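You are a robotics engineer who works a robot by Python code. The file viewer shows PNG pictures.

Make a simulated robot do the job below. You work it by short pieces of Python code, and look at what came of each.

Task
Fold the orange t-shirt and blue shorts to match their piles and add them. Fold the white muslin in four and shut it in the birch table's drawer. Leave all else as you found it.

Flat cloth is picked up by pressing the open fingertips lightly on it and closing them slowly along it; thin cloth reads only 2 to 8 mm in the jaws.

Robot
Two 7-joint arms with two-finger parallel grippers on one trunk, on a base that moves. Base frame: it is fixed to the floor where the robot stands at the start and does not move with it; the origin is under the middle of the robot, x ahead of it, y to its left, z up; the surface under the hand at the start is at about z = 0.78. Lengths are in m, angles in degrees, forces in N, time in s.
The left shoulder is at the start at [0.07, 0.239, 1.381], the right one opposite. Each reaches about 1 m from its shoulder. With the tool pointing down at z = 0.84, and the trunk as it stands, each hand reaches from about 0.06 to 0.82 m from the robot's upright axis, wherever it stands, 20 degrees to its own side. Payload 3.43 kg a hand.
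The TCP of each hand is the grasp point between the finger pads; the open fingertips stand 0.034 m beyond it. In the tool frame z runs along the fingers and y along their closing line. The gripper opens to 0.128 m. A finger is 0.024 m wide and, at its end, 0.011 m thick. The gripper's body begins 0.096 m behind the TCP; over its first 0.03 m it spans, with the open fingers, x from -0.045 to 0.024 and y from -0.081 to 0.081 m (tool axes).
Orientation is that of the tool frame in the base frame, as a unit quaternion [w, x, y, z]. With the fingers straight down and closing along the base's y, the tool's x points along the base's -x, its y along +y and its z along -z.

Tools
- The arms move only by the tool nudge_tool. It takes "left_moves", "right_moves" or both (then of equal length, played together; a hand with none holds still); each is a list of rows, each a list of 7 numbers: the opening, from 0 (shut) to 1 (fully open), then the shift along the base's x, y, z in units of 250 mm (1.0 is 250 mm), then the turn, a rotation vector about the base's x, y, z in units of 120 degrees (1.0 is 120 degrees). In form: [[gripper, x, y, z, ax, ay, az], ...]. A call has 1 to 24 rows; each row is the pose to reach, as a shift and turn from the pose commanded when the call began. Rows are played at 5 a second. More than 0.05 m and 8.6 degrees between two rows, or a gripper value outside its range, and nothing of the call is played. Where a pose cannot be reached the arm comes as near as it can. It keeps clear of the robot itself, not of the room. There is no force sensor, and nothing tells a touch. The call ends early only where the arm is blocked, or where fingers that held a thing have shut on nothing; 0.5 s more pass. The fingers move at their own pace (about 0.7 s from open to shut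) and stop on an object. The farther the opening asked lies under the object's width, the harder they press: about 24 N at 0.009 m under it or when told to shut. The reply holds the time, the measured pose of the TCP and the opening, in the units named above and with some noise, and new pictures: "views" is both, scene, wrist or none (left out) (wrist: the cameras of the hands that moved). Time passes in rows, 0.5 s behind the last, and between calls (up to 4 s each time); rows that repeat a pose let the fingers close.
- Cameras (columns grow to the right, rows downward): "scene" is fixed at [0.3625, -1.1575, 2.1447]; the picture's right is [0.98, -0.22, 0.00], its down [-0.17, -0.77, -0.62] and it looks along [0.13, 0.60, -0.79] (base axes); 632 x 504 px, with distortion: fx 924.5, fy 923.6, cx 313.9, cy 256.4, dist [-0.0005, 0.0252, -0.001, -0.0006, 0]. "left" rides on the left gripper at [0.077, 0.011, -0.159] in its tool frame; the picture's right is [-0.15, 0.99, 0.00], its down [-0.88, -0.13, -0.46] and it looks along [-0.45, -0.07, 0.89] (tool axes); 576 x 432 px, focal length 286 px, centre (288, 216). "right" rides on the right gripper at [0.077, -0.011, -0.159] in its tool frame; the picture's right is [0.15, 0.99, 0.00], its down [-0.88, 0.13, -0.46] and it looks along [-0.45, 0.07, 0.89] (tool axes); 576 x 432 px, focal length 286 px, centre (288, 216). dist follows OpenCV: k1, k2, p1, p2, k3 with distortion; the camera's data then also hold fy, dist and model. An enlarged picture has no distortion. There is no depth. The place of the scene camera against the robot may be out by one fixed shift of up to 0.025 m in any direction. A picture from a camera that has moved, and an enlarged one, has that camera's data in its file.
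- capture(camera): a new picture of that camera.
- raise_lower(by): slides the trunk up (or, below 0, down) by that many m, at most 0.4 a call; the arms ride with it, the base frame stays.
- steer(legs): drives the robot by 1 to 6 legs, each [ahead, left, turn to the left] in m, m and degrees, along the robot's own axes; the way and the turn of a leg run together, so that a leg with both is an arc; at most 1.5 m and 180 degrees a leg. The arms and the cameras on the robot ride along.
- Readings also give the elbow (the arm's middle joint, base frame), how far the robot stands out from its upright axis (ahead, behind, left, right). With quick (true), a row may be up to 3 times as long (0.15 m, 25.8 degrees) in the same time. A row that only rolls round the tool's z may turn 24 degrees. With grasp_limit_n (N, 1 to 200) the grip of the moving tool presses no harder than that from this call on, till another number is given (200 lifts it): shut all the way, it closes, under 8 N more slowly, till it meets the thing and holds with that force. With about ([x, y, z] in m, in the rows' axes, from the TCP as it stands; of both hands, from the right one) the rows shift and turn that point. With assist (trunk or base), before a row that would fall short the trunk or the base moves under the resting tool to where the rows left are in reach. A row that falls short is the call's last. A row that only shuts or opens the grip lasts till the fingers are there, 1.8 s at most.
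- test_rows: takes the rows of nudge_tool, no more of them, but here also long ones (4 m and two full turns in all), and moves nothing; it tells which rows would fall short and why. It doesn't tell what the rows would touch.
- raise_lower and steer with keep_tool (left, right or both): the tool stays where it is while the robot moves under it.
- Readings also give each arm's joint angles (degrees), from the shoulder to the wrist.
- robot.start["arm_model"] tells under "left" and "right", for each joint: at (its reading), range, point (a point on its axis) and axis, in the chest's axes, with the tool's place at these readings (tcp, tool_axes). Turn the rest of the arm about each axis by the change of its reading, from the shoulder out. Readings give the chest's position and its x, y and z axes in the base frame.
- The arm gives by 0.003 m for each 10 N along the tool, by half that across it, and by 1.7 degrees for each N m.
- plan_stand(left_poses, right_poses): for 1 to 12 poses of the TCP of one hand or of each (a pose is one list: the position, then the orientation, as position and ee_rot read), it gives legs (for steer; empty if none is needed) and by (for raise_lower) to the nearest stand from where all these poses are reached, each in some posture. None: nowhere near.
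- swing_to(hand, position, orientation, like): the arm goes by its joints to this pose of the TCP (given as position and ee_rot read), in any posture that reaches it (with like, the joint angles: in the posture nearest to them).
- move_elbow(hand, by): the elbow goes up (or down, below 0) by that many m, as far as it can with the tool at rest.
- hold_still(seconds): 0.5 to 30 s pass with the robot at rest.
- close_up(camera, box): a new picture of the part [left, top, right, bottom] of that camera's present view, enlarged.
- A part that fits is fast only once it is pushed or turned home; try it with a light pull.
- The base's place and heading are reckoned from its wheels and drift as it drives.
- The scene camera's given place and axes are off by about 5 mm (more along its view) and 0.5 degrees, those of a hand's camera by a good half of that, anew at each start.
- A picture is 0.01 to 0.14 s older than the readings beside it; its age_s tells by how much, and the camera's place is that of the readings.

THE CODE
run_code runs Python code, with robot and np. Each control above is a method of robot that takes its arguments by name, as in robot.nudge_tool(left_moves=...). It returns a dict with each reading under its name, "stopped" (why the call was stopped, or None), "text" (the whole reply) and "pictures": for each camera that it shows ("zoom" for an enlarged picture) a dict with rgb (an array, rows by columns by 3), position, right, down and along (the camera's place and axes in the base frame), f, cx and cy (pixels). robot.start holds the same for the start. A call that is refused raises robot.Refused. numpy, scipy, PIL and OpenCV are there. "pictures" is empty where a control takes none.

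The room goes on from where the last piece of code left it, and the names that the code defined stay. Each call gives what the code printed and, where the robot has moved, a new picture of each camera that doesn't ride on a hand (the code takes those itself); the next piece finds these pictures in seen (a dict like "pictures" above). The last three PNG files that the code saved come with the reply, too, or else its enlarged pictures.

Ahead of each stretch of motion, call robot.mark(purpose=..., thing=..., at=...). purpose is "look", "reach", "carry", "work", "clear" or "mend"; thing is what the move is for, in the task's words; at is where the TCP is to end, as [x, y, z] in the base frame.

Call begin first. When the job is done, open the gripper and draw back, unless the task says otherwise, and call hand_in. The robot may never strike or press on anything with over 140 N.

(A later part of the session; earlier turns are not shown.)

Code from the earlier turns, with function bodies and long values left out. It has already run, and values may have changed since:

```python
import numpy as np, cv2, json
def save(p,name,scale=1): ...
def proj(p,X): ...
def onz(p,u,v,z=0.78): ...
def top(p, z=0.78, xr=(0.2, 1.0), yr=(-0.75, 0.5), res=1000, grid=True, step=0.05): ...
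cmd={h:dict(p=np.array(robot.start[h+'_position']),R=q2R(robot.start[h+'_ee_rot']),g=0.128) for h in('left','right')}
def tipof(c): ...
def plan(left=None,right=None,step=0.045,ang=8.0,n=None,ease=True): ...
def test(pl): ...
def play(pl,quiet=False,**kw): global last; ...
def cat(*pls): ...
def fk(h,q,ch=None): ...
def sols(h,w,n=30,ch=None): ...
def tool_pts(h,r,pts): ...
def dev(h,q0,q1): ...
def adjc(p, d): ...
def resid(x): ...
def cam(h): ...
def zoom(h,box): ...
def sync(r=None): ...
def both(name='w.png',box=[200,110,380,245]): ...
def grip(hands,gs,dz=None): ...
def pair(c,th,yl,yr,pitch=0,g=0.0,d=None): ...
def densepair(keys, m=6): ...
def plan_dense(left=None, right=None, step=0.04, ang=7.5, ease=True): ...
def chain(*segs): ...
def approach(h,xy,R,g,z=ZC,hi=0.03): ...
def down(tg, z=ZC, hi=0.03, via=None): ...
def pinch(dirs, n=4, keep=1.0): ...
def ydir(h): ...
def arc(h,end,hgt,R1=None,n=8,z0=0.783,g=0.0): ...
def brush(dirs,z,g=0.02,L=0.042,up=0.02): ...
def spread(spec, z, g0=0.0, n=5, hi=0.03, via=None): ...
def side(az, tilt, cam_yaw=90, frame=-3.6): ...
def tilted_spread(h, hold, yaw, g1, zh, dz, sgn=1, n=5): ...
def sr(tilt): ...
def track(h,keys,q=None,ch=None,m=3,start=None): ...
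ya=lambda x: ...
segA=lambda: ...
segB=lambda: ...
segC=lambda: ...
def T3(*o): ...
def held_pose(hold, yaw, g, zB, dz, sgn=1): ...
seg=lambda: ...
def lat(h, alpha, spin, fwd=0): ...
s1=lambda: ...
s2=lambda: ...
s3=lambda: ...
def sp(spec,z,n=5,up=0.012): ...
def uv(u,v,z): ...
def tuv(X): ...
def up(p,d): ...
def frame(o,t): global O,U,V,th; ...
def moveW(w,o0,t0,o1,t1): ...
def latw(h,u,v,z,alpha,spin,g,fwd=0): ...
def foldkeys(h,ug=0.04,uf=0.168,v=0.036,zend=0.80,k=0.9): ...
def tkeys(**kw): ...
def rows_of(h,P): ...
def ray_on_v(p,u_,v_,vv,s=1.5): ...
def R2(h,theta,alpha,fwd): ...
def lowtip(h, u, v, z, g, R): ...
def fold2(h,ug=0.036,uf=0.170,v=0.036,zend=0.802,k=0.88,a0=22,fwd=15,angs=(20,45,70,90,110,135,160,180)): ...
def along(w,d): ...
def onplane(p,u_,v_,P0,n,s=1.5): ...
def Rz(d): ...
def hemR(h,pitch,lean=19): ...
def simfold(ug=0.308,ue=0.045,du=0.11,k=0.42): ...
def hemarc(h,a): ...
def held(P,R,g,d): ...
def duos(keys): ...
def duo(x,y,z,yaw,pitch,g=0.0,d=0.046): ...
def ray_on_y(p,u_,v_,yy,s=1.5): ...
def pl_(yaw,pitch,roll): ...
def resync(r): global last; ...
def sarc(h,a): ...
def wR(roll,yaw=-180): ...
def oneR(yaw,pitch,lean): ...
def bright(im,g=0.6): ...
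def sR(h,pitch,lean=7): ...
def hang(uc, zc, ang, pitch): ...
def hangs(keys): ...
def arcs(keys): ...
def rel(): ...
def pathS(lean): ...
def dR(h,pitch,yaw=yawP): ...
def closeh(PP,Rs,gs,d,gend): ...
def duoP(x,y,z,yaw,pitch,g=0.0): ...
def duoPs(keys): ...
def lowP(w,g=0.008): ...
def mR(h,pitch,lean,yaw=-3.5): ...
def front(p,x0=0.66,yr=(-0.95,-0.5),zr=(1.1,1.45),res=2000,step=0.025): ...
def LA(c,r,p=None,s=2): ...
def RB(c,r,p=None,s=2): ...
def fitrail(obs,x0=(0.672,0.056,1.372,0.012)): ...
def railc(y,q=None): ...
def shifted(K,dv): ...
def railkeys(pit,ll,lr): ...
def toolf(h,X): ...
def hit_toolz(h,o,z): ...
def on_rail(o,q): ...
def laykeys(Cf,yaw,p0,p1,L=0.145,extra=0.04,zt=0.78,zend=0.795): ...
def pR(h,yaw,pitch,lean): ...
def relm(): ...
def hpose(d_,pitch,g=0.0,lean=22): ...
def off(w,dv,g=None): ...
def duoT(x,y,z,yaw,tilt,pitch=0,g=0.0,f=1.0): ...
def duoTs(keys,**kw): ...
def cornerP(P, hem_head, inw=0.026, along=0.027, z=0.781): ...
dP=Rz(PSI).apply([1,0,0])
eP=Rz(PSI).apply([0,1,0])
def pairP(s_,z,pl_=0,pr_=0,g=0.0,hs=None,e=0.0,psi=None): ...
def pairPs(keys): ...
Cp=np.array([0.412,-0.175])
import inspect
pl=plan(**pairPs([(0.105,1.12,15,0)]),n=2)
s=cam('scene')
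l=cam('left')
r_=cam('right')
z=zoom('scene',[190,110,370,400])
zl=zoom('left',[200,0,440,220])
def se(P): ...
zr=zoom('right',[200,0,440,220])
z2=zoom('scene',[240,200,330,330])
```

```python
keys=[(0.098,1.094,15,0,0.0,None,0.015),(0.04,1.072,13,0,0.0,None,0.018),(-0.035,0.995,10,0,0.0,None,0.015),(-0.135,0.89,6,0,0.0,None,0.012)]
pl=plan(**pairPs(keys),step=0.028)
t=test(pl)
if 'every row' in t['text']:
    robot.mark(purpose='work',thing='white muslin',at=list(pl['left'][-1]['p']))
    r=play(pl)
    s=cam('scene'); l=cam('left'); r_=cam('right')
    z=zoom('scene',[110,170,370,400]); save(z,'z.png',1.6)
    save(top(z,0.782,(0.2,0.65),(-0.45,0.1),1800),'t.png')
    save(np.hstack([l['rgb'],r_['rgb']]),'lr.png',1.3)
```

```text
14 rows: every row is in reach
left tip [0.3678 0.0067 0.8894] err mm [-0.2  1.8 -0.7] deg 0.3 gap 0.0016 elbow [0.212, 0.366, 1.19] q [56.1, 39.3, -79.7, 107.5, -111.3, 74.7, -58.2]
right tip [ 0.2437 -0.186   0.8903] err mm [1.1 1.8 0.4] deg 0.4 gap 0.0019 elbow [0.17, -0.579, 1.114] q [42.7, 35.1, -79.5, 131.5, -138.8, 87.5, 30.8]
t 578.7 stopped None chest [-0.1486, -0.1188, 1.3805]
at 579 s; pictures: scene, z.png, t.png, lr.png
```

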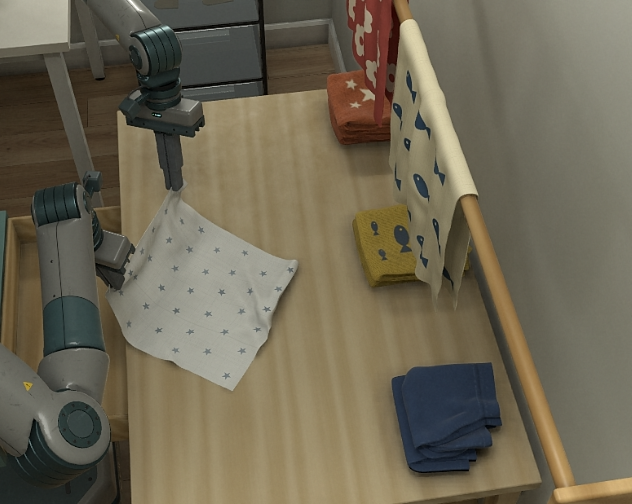

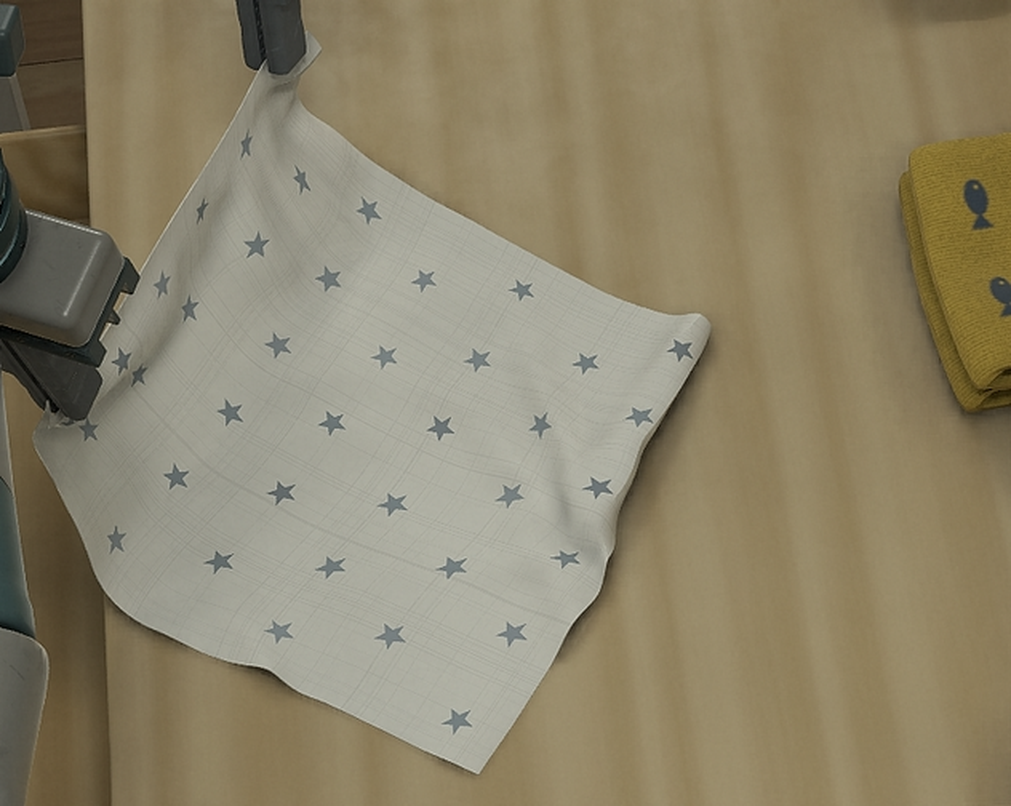

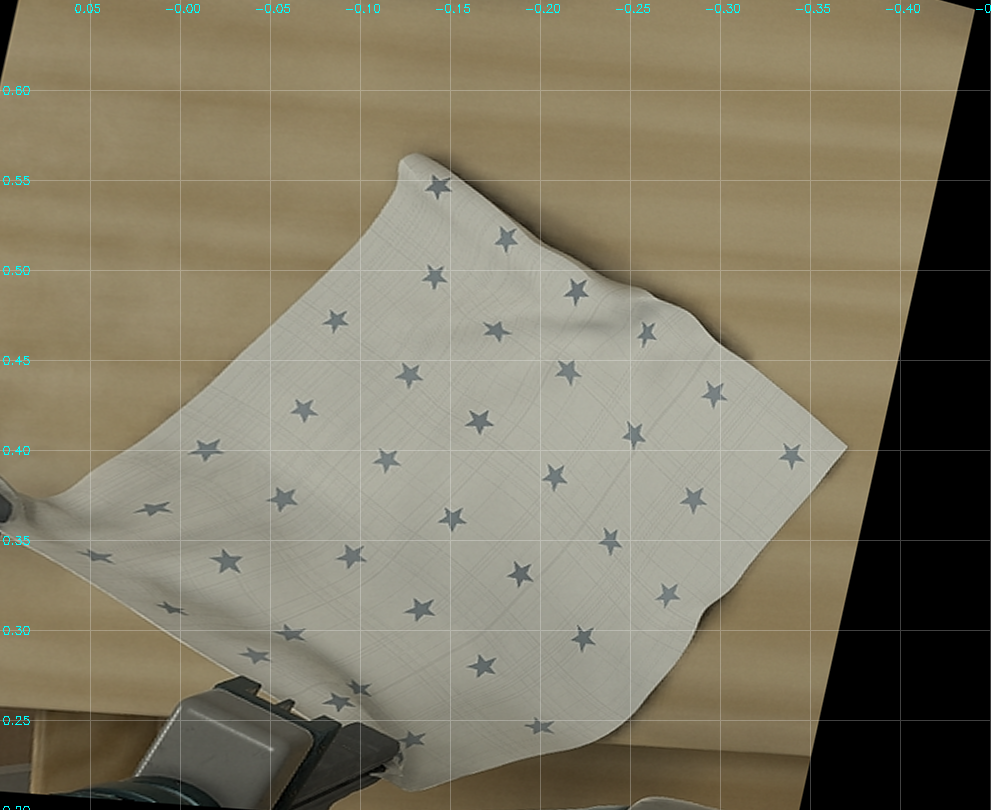

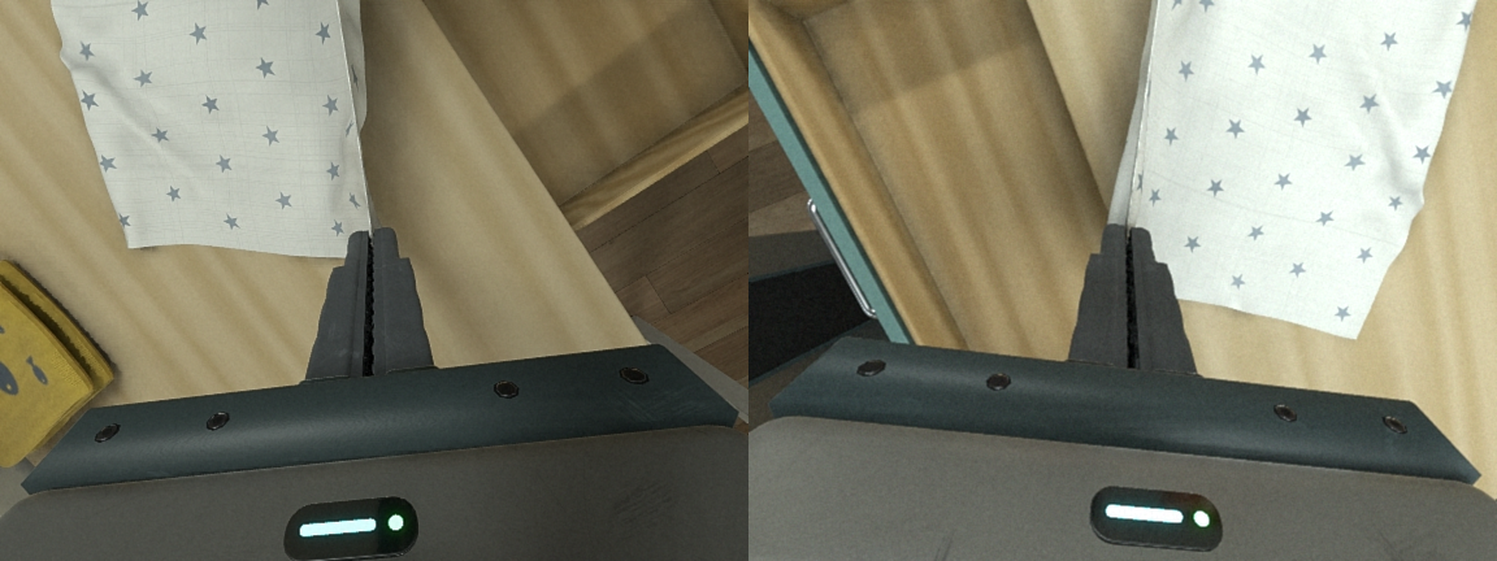

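```python
z2=zoom('scene',[225,245,315,350]); save(z2,'z2.png',1.6)
zl=zoom('left',[20,20,220,220]); save(zl,'zl.png',1.6)
zr=zoom('right',[380,0,576,280]); save(zr,'zr.png',1.6)
```

```text
at 579 s; pictures: z2.png, zl.png, zr.png
```

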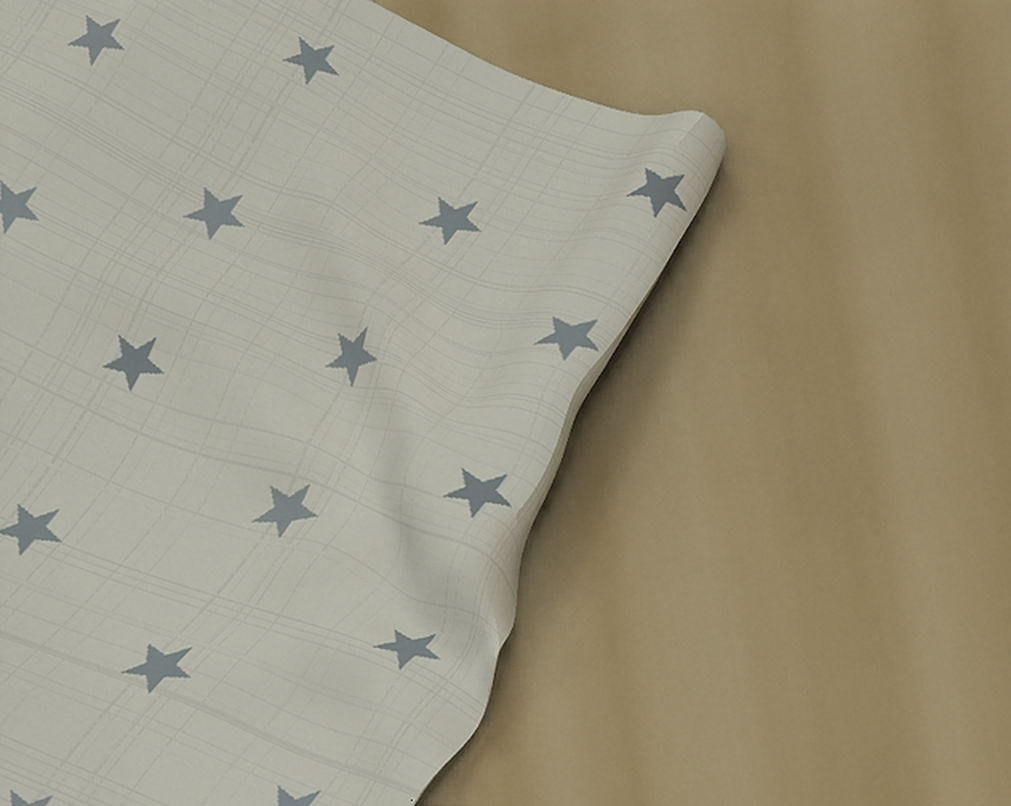

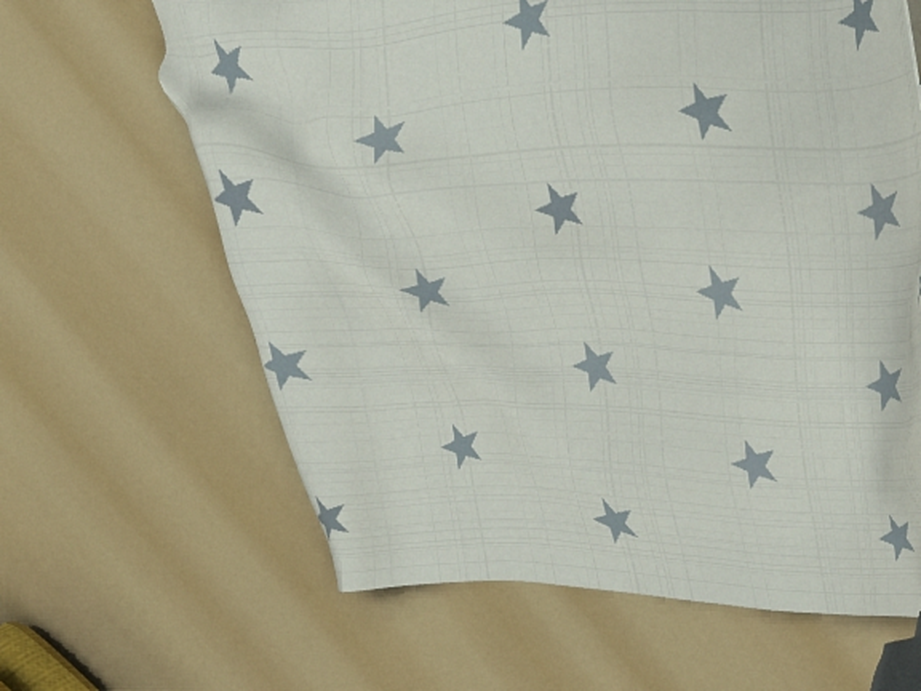

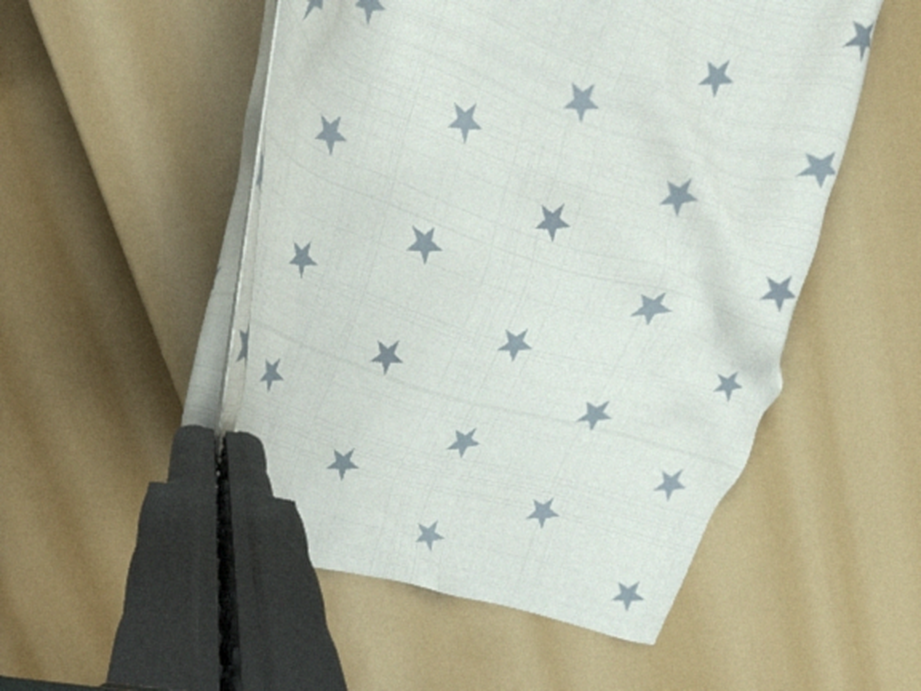

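```python
keys=[(-0.205,0.885,3,-5,0.0,None,0.04,-36)]
pl=plan(**pairPs(keys),step=0.025)
t=test(pl)
if 'every row' in t['text']:
    robot.mark(purpose='work',thing='white muslin',at=list(pl['left'][-1]['p']))
    r=play(pl)
    s=cam('scene'); l=cam('left'); r_=cam('right')
    z=zoom('scene',[80,150,340,400]); save(z,'z.png',1.6)
    save(top(z,0.782,(0.15,0.6),(-0.42,0.13),1800),'t.png')
    save(np.hstack([l['rgb'],r_['rgb']]),'lr.png',1.3)
```

```text
5 rows: every row is in reach
left tip [0.329  0.065  0.8846] err mm [-0.5  2.  -0.4] deg 0.4 gap 0.0016 elbow [0.18, 0.409, 1.202] q [54.8, 46.6, -80.4, 111.9, -109.0, 75.1, -63.0]
right tip [ 0.1949 -0.1209  0.8854] err mm [0.5 2.  0.4] deg 0.4 gap 0.0019 elbow [0.168, -0.521, 1.073] q [38.5, 26.4, -80.5, 131.6, -141.8, 92.1, 39.5]
t 580.3 stopped None chest [-0.1492, -0.1179, 1.3805]
at 580 s; pictures: scene, z.png, t.png, lr.png
```

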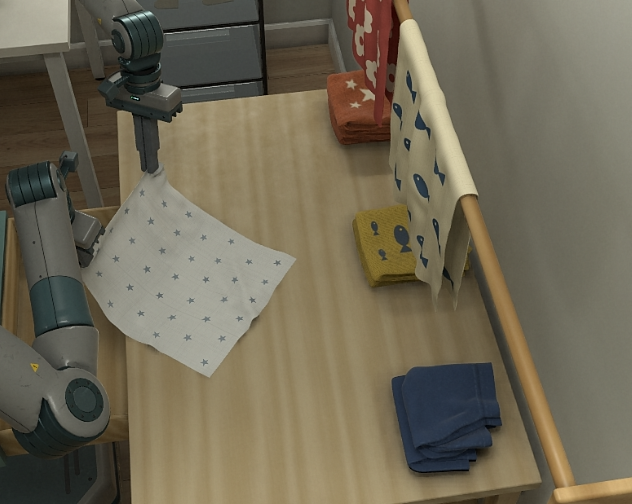

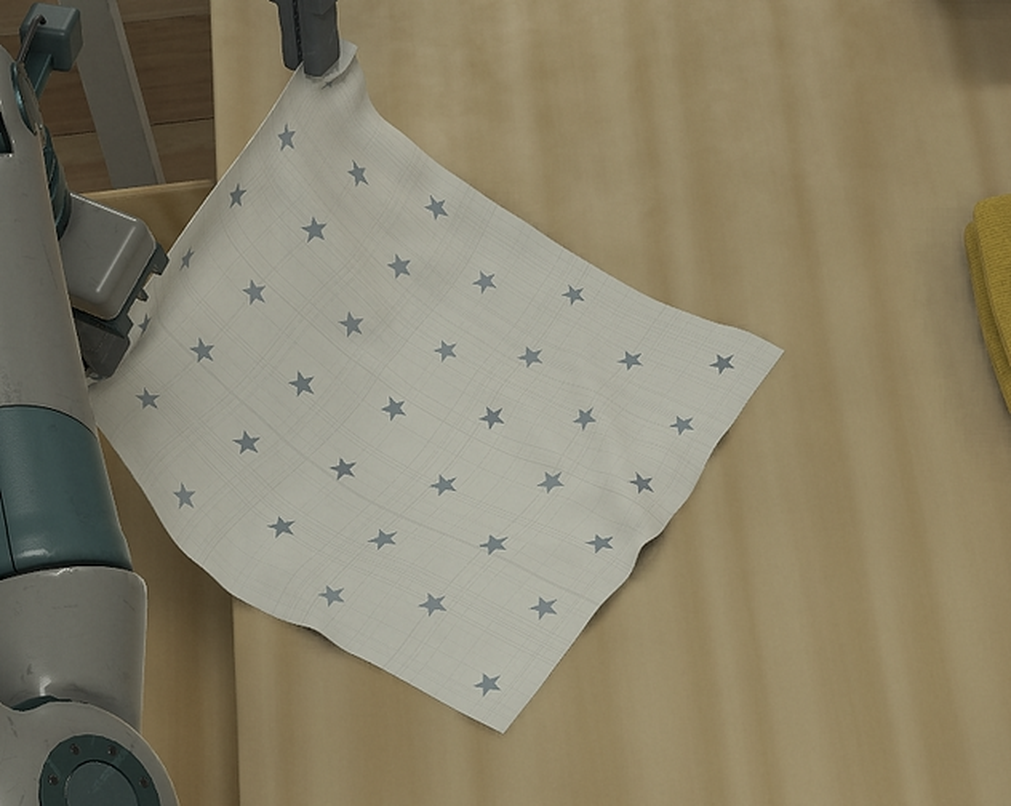

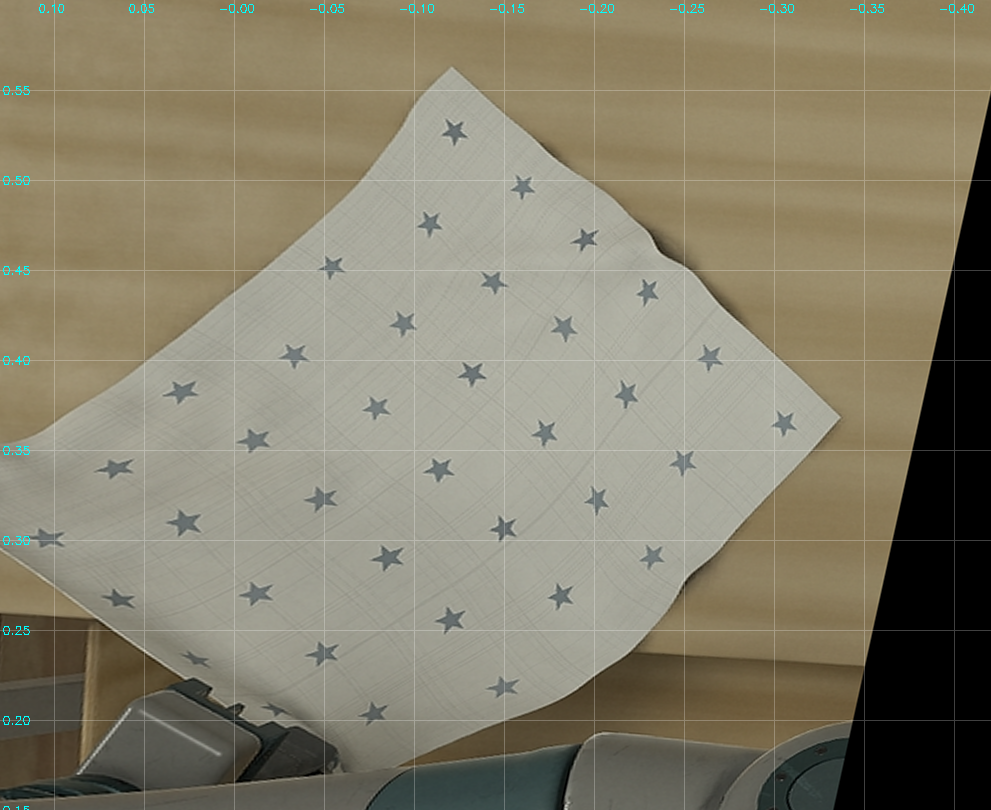

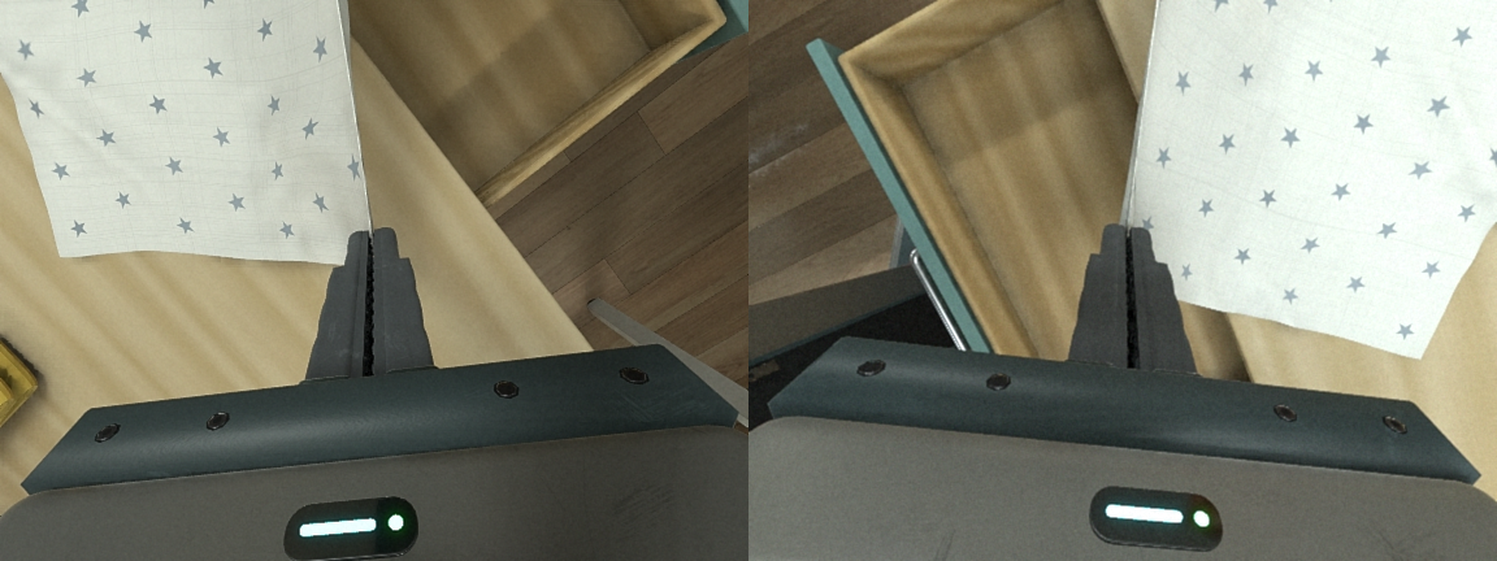

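```python
FL=np.array([0.563,-0.121]);FR=np.array([0.369,-0.336])
PSI=-42;Cp=(FL+FR)/2;dP=Rz(PSI).apply([1,0,0]);eP=Rz(PSI).apply([0,1,0])
print(se(tipof(cmd['left'])),se(tipof(cmd['right'])))
keys=[(-0.235,0.912,3,-4,0.0,None,0.008,-39),(-0.17,0.92,3,-4,0.0,None,0.003,-41.5),(-0.10,0.89,0,-5),(-0.052,0.822,-2,-8)]
pl=plan(**pairPs(keys),step=0.03)
t=test(pl)
tkeys(**pairPs(keys+[(-0.026,0.795,-2,-8),(0.0,0.83,-2,-8)]))
if 'every row' in t['text']:
    robot.mark(purpose='work',thing='white muslin',at=list(pl['left'][-1]['p']))
    r=play(pl)
    s=cam('scene'); l=cam('left'); r_=cam('right')
    z=zoom('scene',[100,170,340,400]); save(z,'z.png',1.6)
    save(top(z,0.782,(0.2,0.6),(-0.42,0.08),1800),'t.png')
    save(np.hstack([l['rgb'],r_['rgb']]),'lr.png',1.3)
```

```text
(np.float64(-0.2967), np.float64(0.1254), np.float64(0.885)) (np.float64(-0.2726), np.float64(-0.1033), np.float64(0.885))
11 rows: every row is in reach
every row is in reach
left tip [ 0.5044 -0.1079  0.8212] err mm [ 0.2  0.4 -0.8] deg 0.3 gap 0.0016 elbow [0.297, 0.139, 1.183] q [61.9, 6.9, -82.1, 51.3, -102.3, 77.3, -88.8]
right tip [ 0.3513 -0.2788  0.8223] err mm [0.9 0.3 0.3] deg 0.2 gap 0.0019 elbow [0.139, -0.631, 1.135] q [40.4, 43.4, -70.8, 108.0, -123.4, 68.1, 12.0]
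t 583.2 stopped None chest [-0.1479, -0.1206, 1.3809]
at 583 s; pictures: scene, z.png, t.png, lr.png
```

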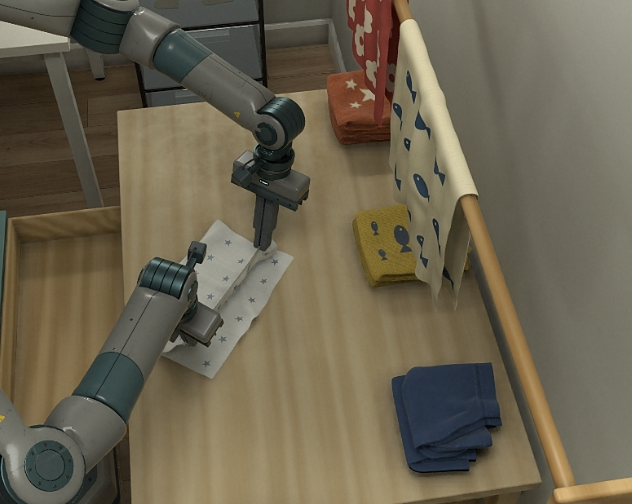

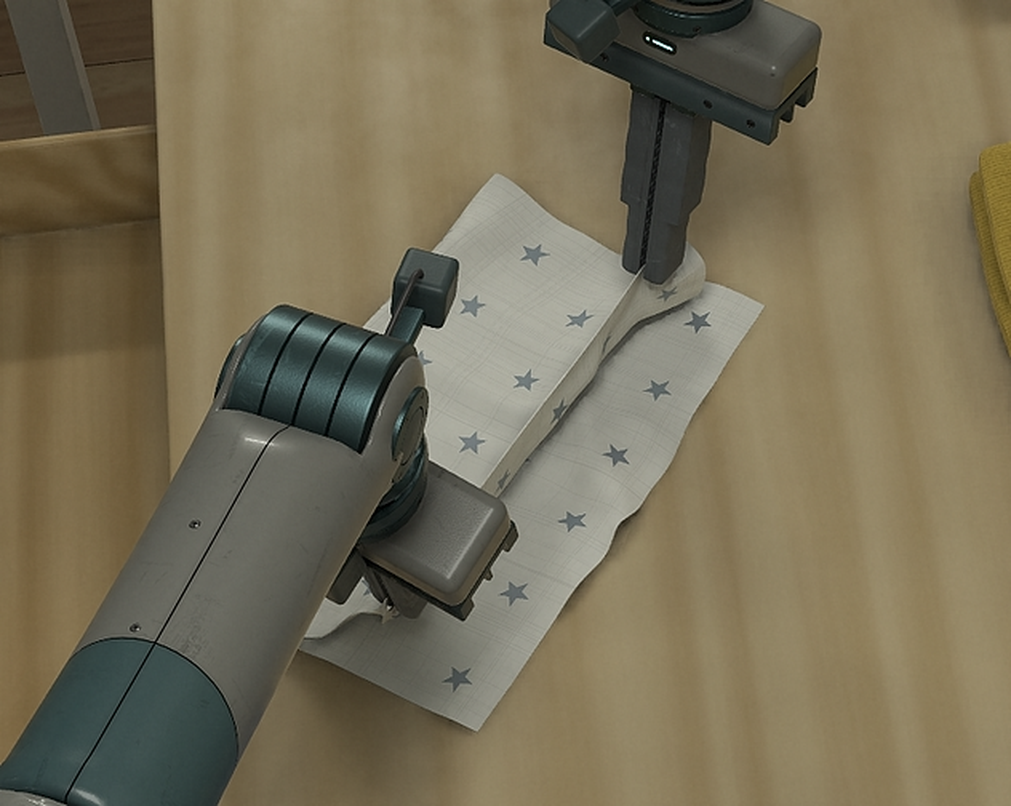

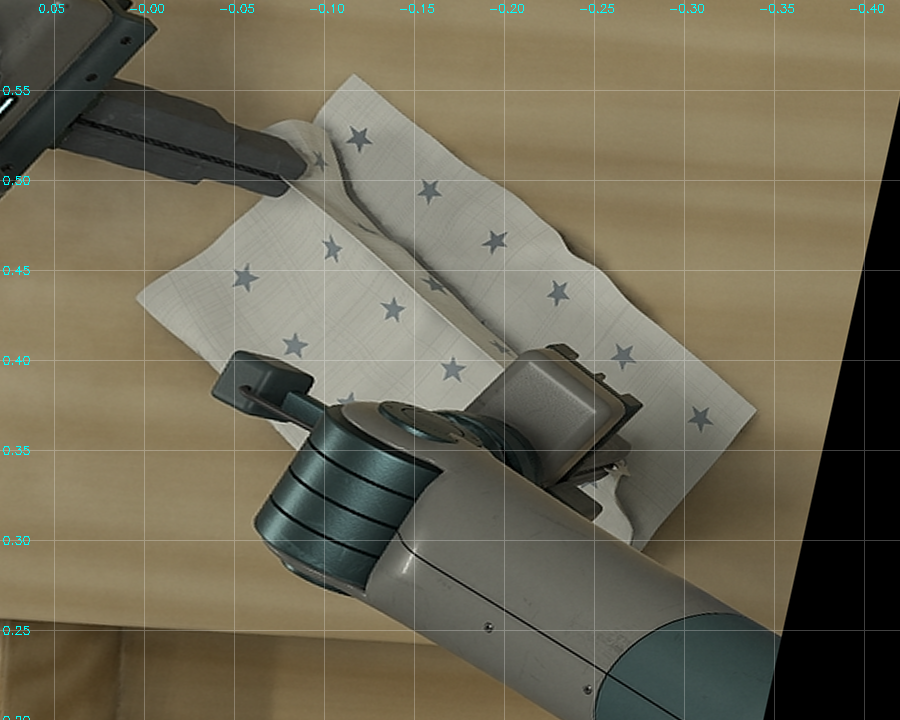

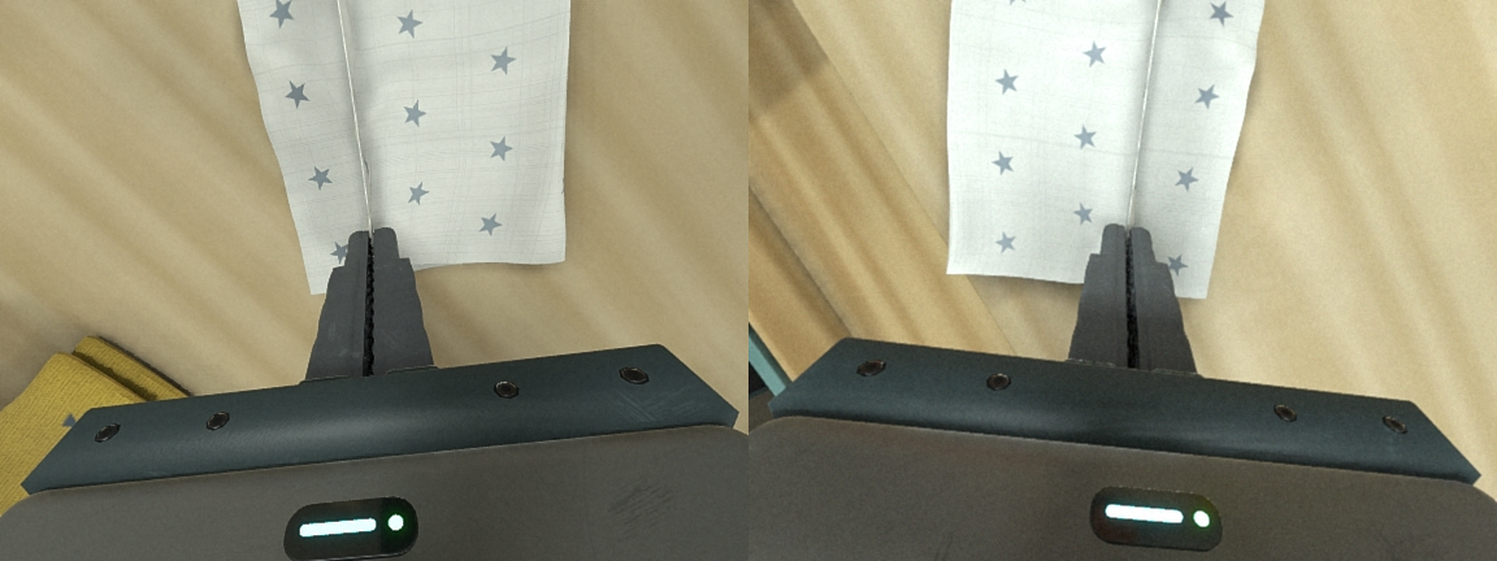

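```python
za=zoom('scene',[235,225,305,285]); save(za,'za.png',1.5)
zb=zoom('scene',[150,310,230,385]); save(zb,'zb.png',1.5)
zl=zoom('left',[180,60,460,270]); zr=zoom('right',[130,60,410,270]); save(np.hstack([zl['rgb'],zr['rgb']]),'lr.png',1.4)
for h in('left','right'): print(proj(za,tipof(cmd[h])[None])*1.5,proj(zb,tipof(cmd[h])[None])*1.5)
print('far corners',se(onz(z,763/1.6,305/1.6,0.781)),se(onz(z,477/1.6,730/1.6,0.781)))
print('left cam: far corner',se(onz(l,311/1.3,294/1.3,0.781)),'fold',se(onz(l,565/1.3,261/1.3,0.79)),se(onz(l,570/1.3,5/1.3,0.79)))
print('right cam: far corner',se(onz(r_,1206/1.3-576,298/1.3,0.781)),'fold',se(onz(r_,948/1.3-576,273/1.3,0.79)),se(onz(r_,951/1.3-576,5/1.3,0.79)))
```

```text
[[383.86865537 255.00113995]] [[1206.97960074 -652.19562099]]
[[-517.47666792 1425.75855474]] [[487.46470579 282.38225561]]
far corners (np.float64(-0.0065), np.float64(0.1464), np.float64(0.781)) (np.float64(0.0048), np.float64(-0.1446), np.float64(0.781))
left cam: far corner (np.float64(-0.0037), np.float64(0.1462), np.float64(0.781)) fold (np.float64(-0.1733), np.float64(0.1451), np.float64(0.79)) (np.float64(-0.1775), np.float64(-0.0001), np.float64(0.79))
right cam: far corner (np.float64(0.0051), np.float64(-0.1451), np.float64(0.781)) fold (np.float64(-0.1715), np.float64(-0.1551), np.float64(0.79)) (np.float64(-0.1776), np.float64(0.0088), np.float64(0.79))
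at 583 s; pictures: za.png, zb.png, lr.png
```

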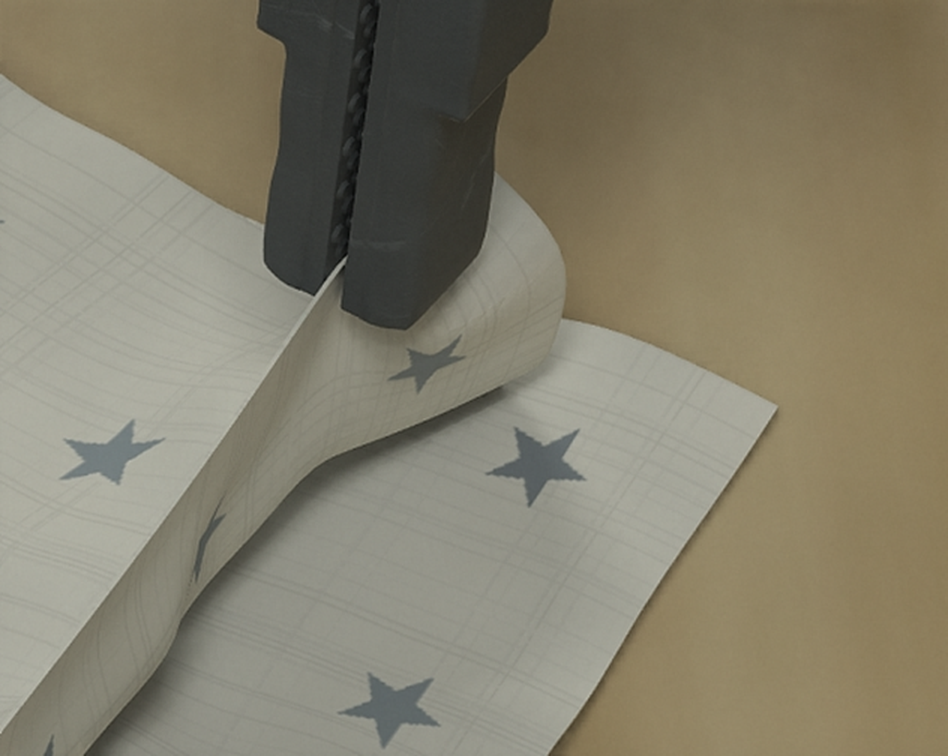

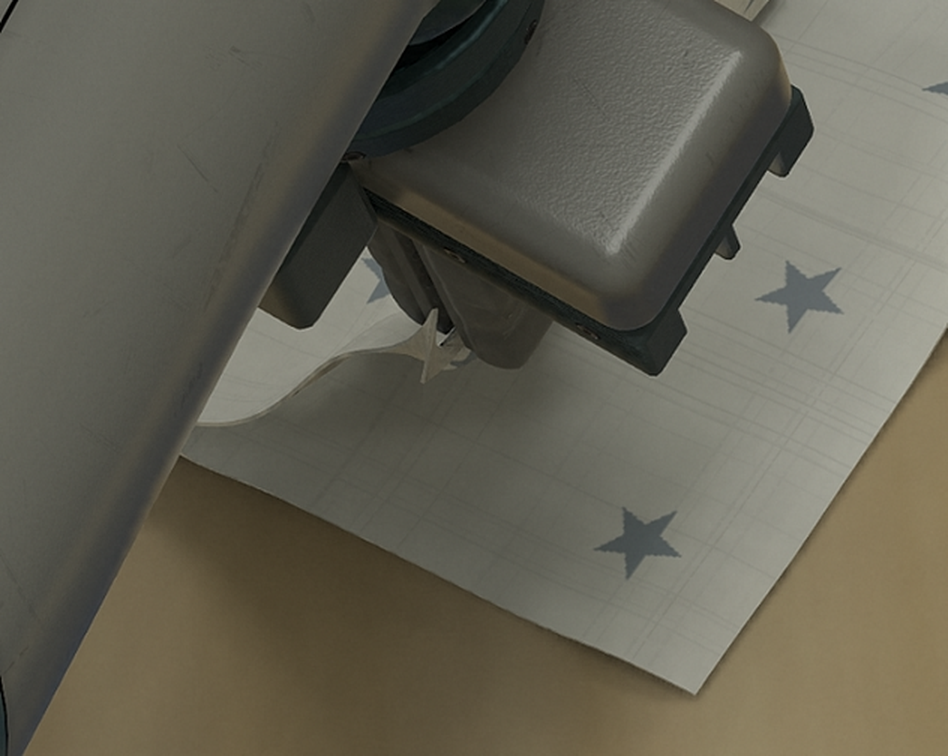

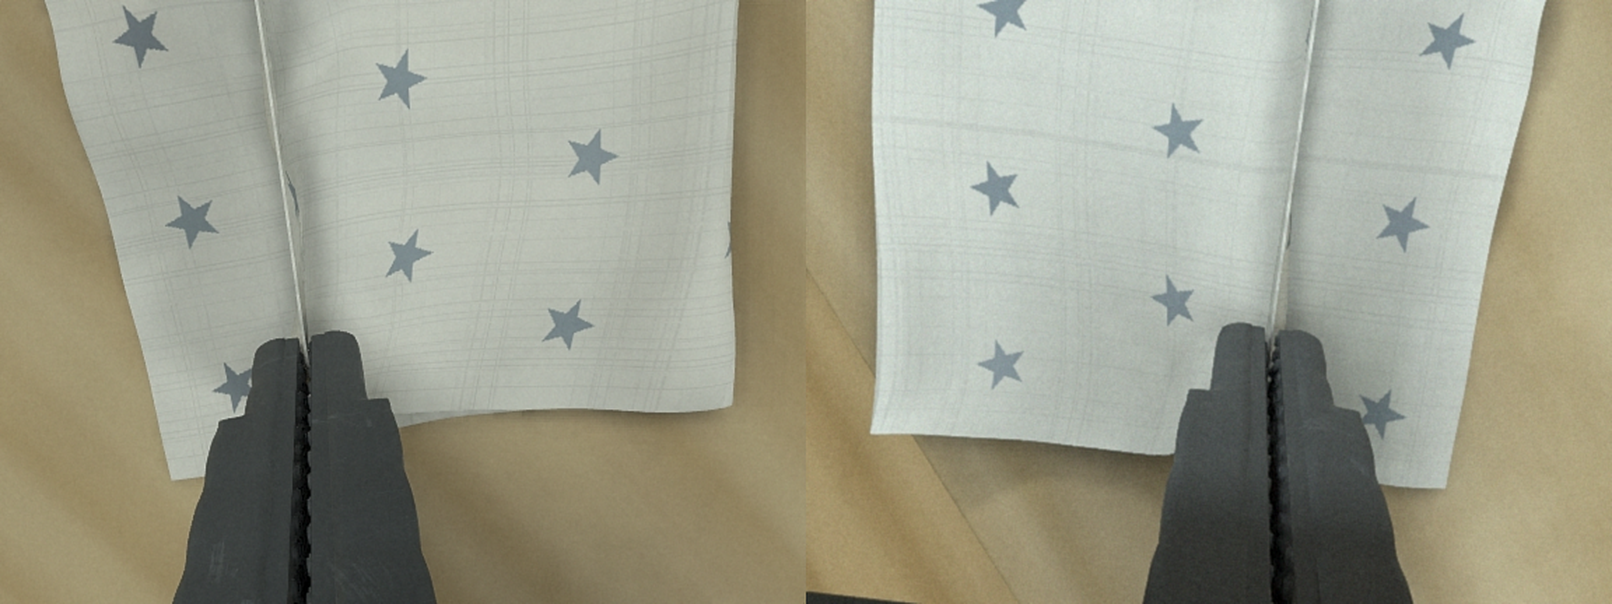

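```python
# left star of row 0.072: left zoom (405,255), scene zoom (112,455)
print('row2 L',se(T3((zl,405,255,1.4),(za,112,455,1.5))))
print('row3 L',se(T3((zl,568,325,1.4),(z,534,254,1.6))))
print('row3 L2',se(T3((zl,590,156,1.4),(z,472,305,1.6))))
print('row2 L2',se(T3((zl,400,79,1.4),(z,526,380,1.6))))
w=zl['rgb'].shape[1]*1.4
for uv in [(1174,300),(1177,131),(1001,365),(995,188)]:
    print('R',se(onz(zr,(uv[0]-w)/1.4,uv[1]/1.4,0.79)),se(onz(zr,(uv[0]-w)/1.4,uv[1]/1.4,0.80)))
print('flap star',se(onz(za,427/1.5,363/1.5,0.815)))
print('lower stars',se(onz(za,535/1.5,465/1.5,0.781)),se(onz(zb,637/1.5,542/1.5,0.781)),se(onz(zb,800/1.5,295/1.5,0.781)))
```

```text
[ 0.4633 -0.1067  0.7842] [0.0006 0.0006]
row2 L (np.float64(-0.0835), np.float64(0.0887), np.float64(0.7842))
[ 0.4469 -0.0555  0.7809] [0.0008 0.0008]
row3 L (np.float64(-0.1299), np.float64(0.1158), np.float64(0.7809))
[ 0.4094 -0.0844  0.7828] [0.0009 0.0009]
row3 L2 (np.float64(-0.1385), np.float64(0.0692), np.float64(0.7828))
[ 0.4292 -0.1388  0.7827] [0.0005 0.0005]
row2 L2 (np.float64(-0.0874), np.float64(0.042), np.float64(0.7827))
R (np.float64(-0.0826), np.float64(-0.1013), np.float64(0.79)) (np.float64(-0.0805), np.float64(-0.1008), np.float64(0.8))
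R (np.float64(-0.0875), np.float64(-0.0552), np.float64(0.79)) (np.float64(-0.0852), np.float64(-0.0567), np.float64(0.8))
R (np.float64(-0.1325), np.float64(-0.128), np.float64(0.79)) (np.float64(-0.1283), np.float64(-0.1265), np.float64(0.8))
R (np.float64(-0.1384), np.float64(-0.0774), np.float64(0.79)) (np.float64(-0.134), np.float64(-0.0779), np.float64(0.8))
flap star (np.float64(-0.0393), np.float64(0.1058), np.float64(0.815))
lower stars (np.float64(-0.0307), np.float64(0.1194), np.float64(0.781)) (np.float64(-0.0192), np.float64(-0.1258), np.float64(0.781)) (np.float64(-0.0223), np.float64(-0.0707), np.float64(0.781))
at 583 s; pictures: none, as the robot has not moved
```

```python
keys=[(-0.028,0.812,-3,-8,0.0,None,0.001,-41),(-0.012,0.799,-4,-8,0.0,None,0.002,-40.3),(-0.007,0.792,-4,-8,0.0,None,0.002,-40)]
pl=plan(**pairPs(keys),step=0.018)
t=test(pl)
if 'every row' in t['text']:
    robot.mark(purpose='work',thing='white muslin',at=list(pl['left'][-1]['p']))
    r=play(pl)
    s=cam('scene'); l=cam('left'); r_=cam('right')
    z=zoom('scene',[110,190,330,400]); save(z,'z.png',1.6)
    za=zoom('scene',[245,235,315,295]); zb=zoom('scene',[170,325,240,385]); save(np.hstack([za['rgb'],zb['rgb']]),'za.png',1.2)
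    zl=zoom('left',[180,0,576,300]); zr=zoom('right',[0,0,396,300]); save(np.hstack([zl['rgb'],zr['rgb']]),'lr.png',1.4)
```

```text
5 rows: left hand would fall short: row 4, 5 (row 4: the arm is stretched; short by 0.004 m and 0.0 degrees; the last pose is in reach with the trunk moved by -0.05 m; with assist the robot looks for a place from which the rows are in reach)
at 583 s; pictures: scene
```

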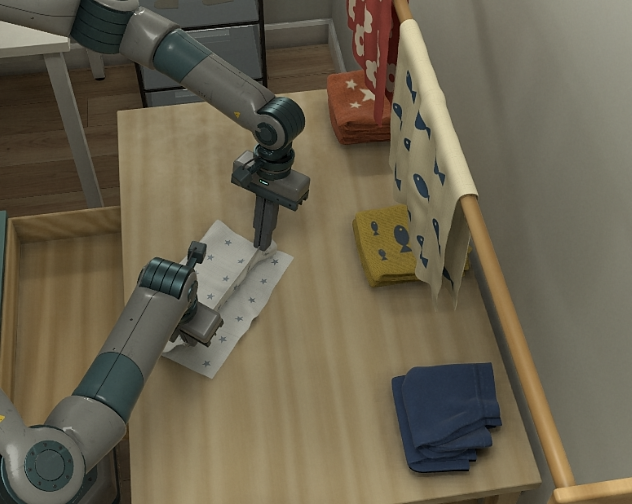

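```python
keys=[(-0.028,0.812,0,-8,0.0,None,0.001,-41),(-0.012,0.799,1,-8,0.0,None,0.002,-40.3),(-0.007,0.792,2,-8,0.0,None,0.002,-40)]
pl=plan(**pairPs(keys),step=0.018)
t=test(pl)
if 'every row' in t['text']:
    robot.mark(purpose='work',thing='white muslin',at=list(pl['left'][-1]['p']))
    r=play(pl)
    s=cam('scene'); l=cam('left'); r_=cam('right')
    z=zoom('scene',[110,190,330,400]); save(z,'z.png',1.6)
    za=zoom('scene',[245,235,315,295]); zb=zoom('scene',[170,325,240,385]); save(np.hstack([za['rgb'],zb['rgb']]),'za.png',1.2)
    zl=zoom('left',[180,0,576,300]); zr=zoom('right',[0,0,396,300]); save(np.hstack([zl['rgb'],zr['rgb']]),'lr.png',1.4)
```

```text
5 rows: every row is in reach
left tip [ 0.5366 -0.1342  0.7911] err mm [ 0.7  0.2 -0.9] deg 0.5 gap 0.0016 elbow [0.293, 0.083, 1.177] q [60.9, -0.6, -80.6, 34.6, -101.6, 70.5, -97.4]
right tip [ 0.3883 -0.3095  0.7917] err mm [-0.1  0.8 -0.3] deg 0.4 gap 0.0019 elbow [0.144, -0.627, 1.136] q [41.1, 42.8, -70.6, 97.5, -118.8, 63.5, 0.4]
t 584.7 stopped None chest [-0.148, -0.1209, 1.3809]
at 585 s; pictures: scene, z.png, za.png, lr.png
```

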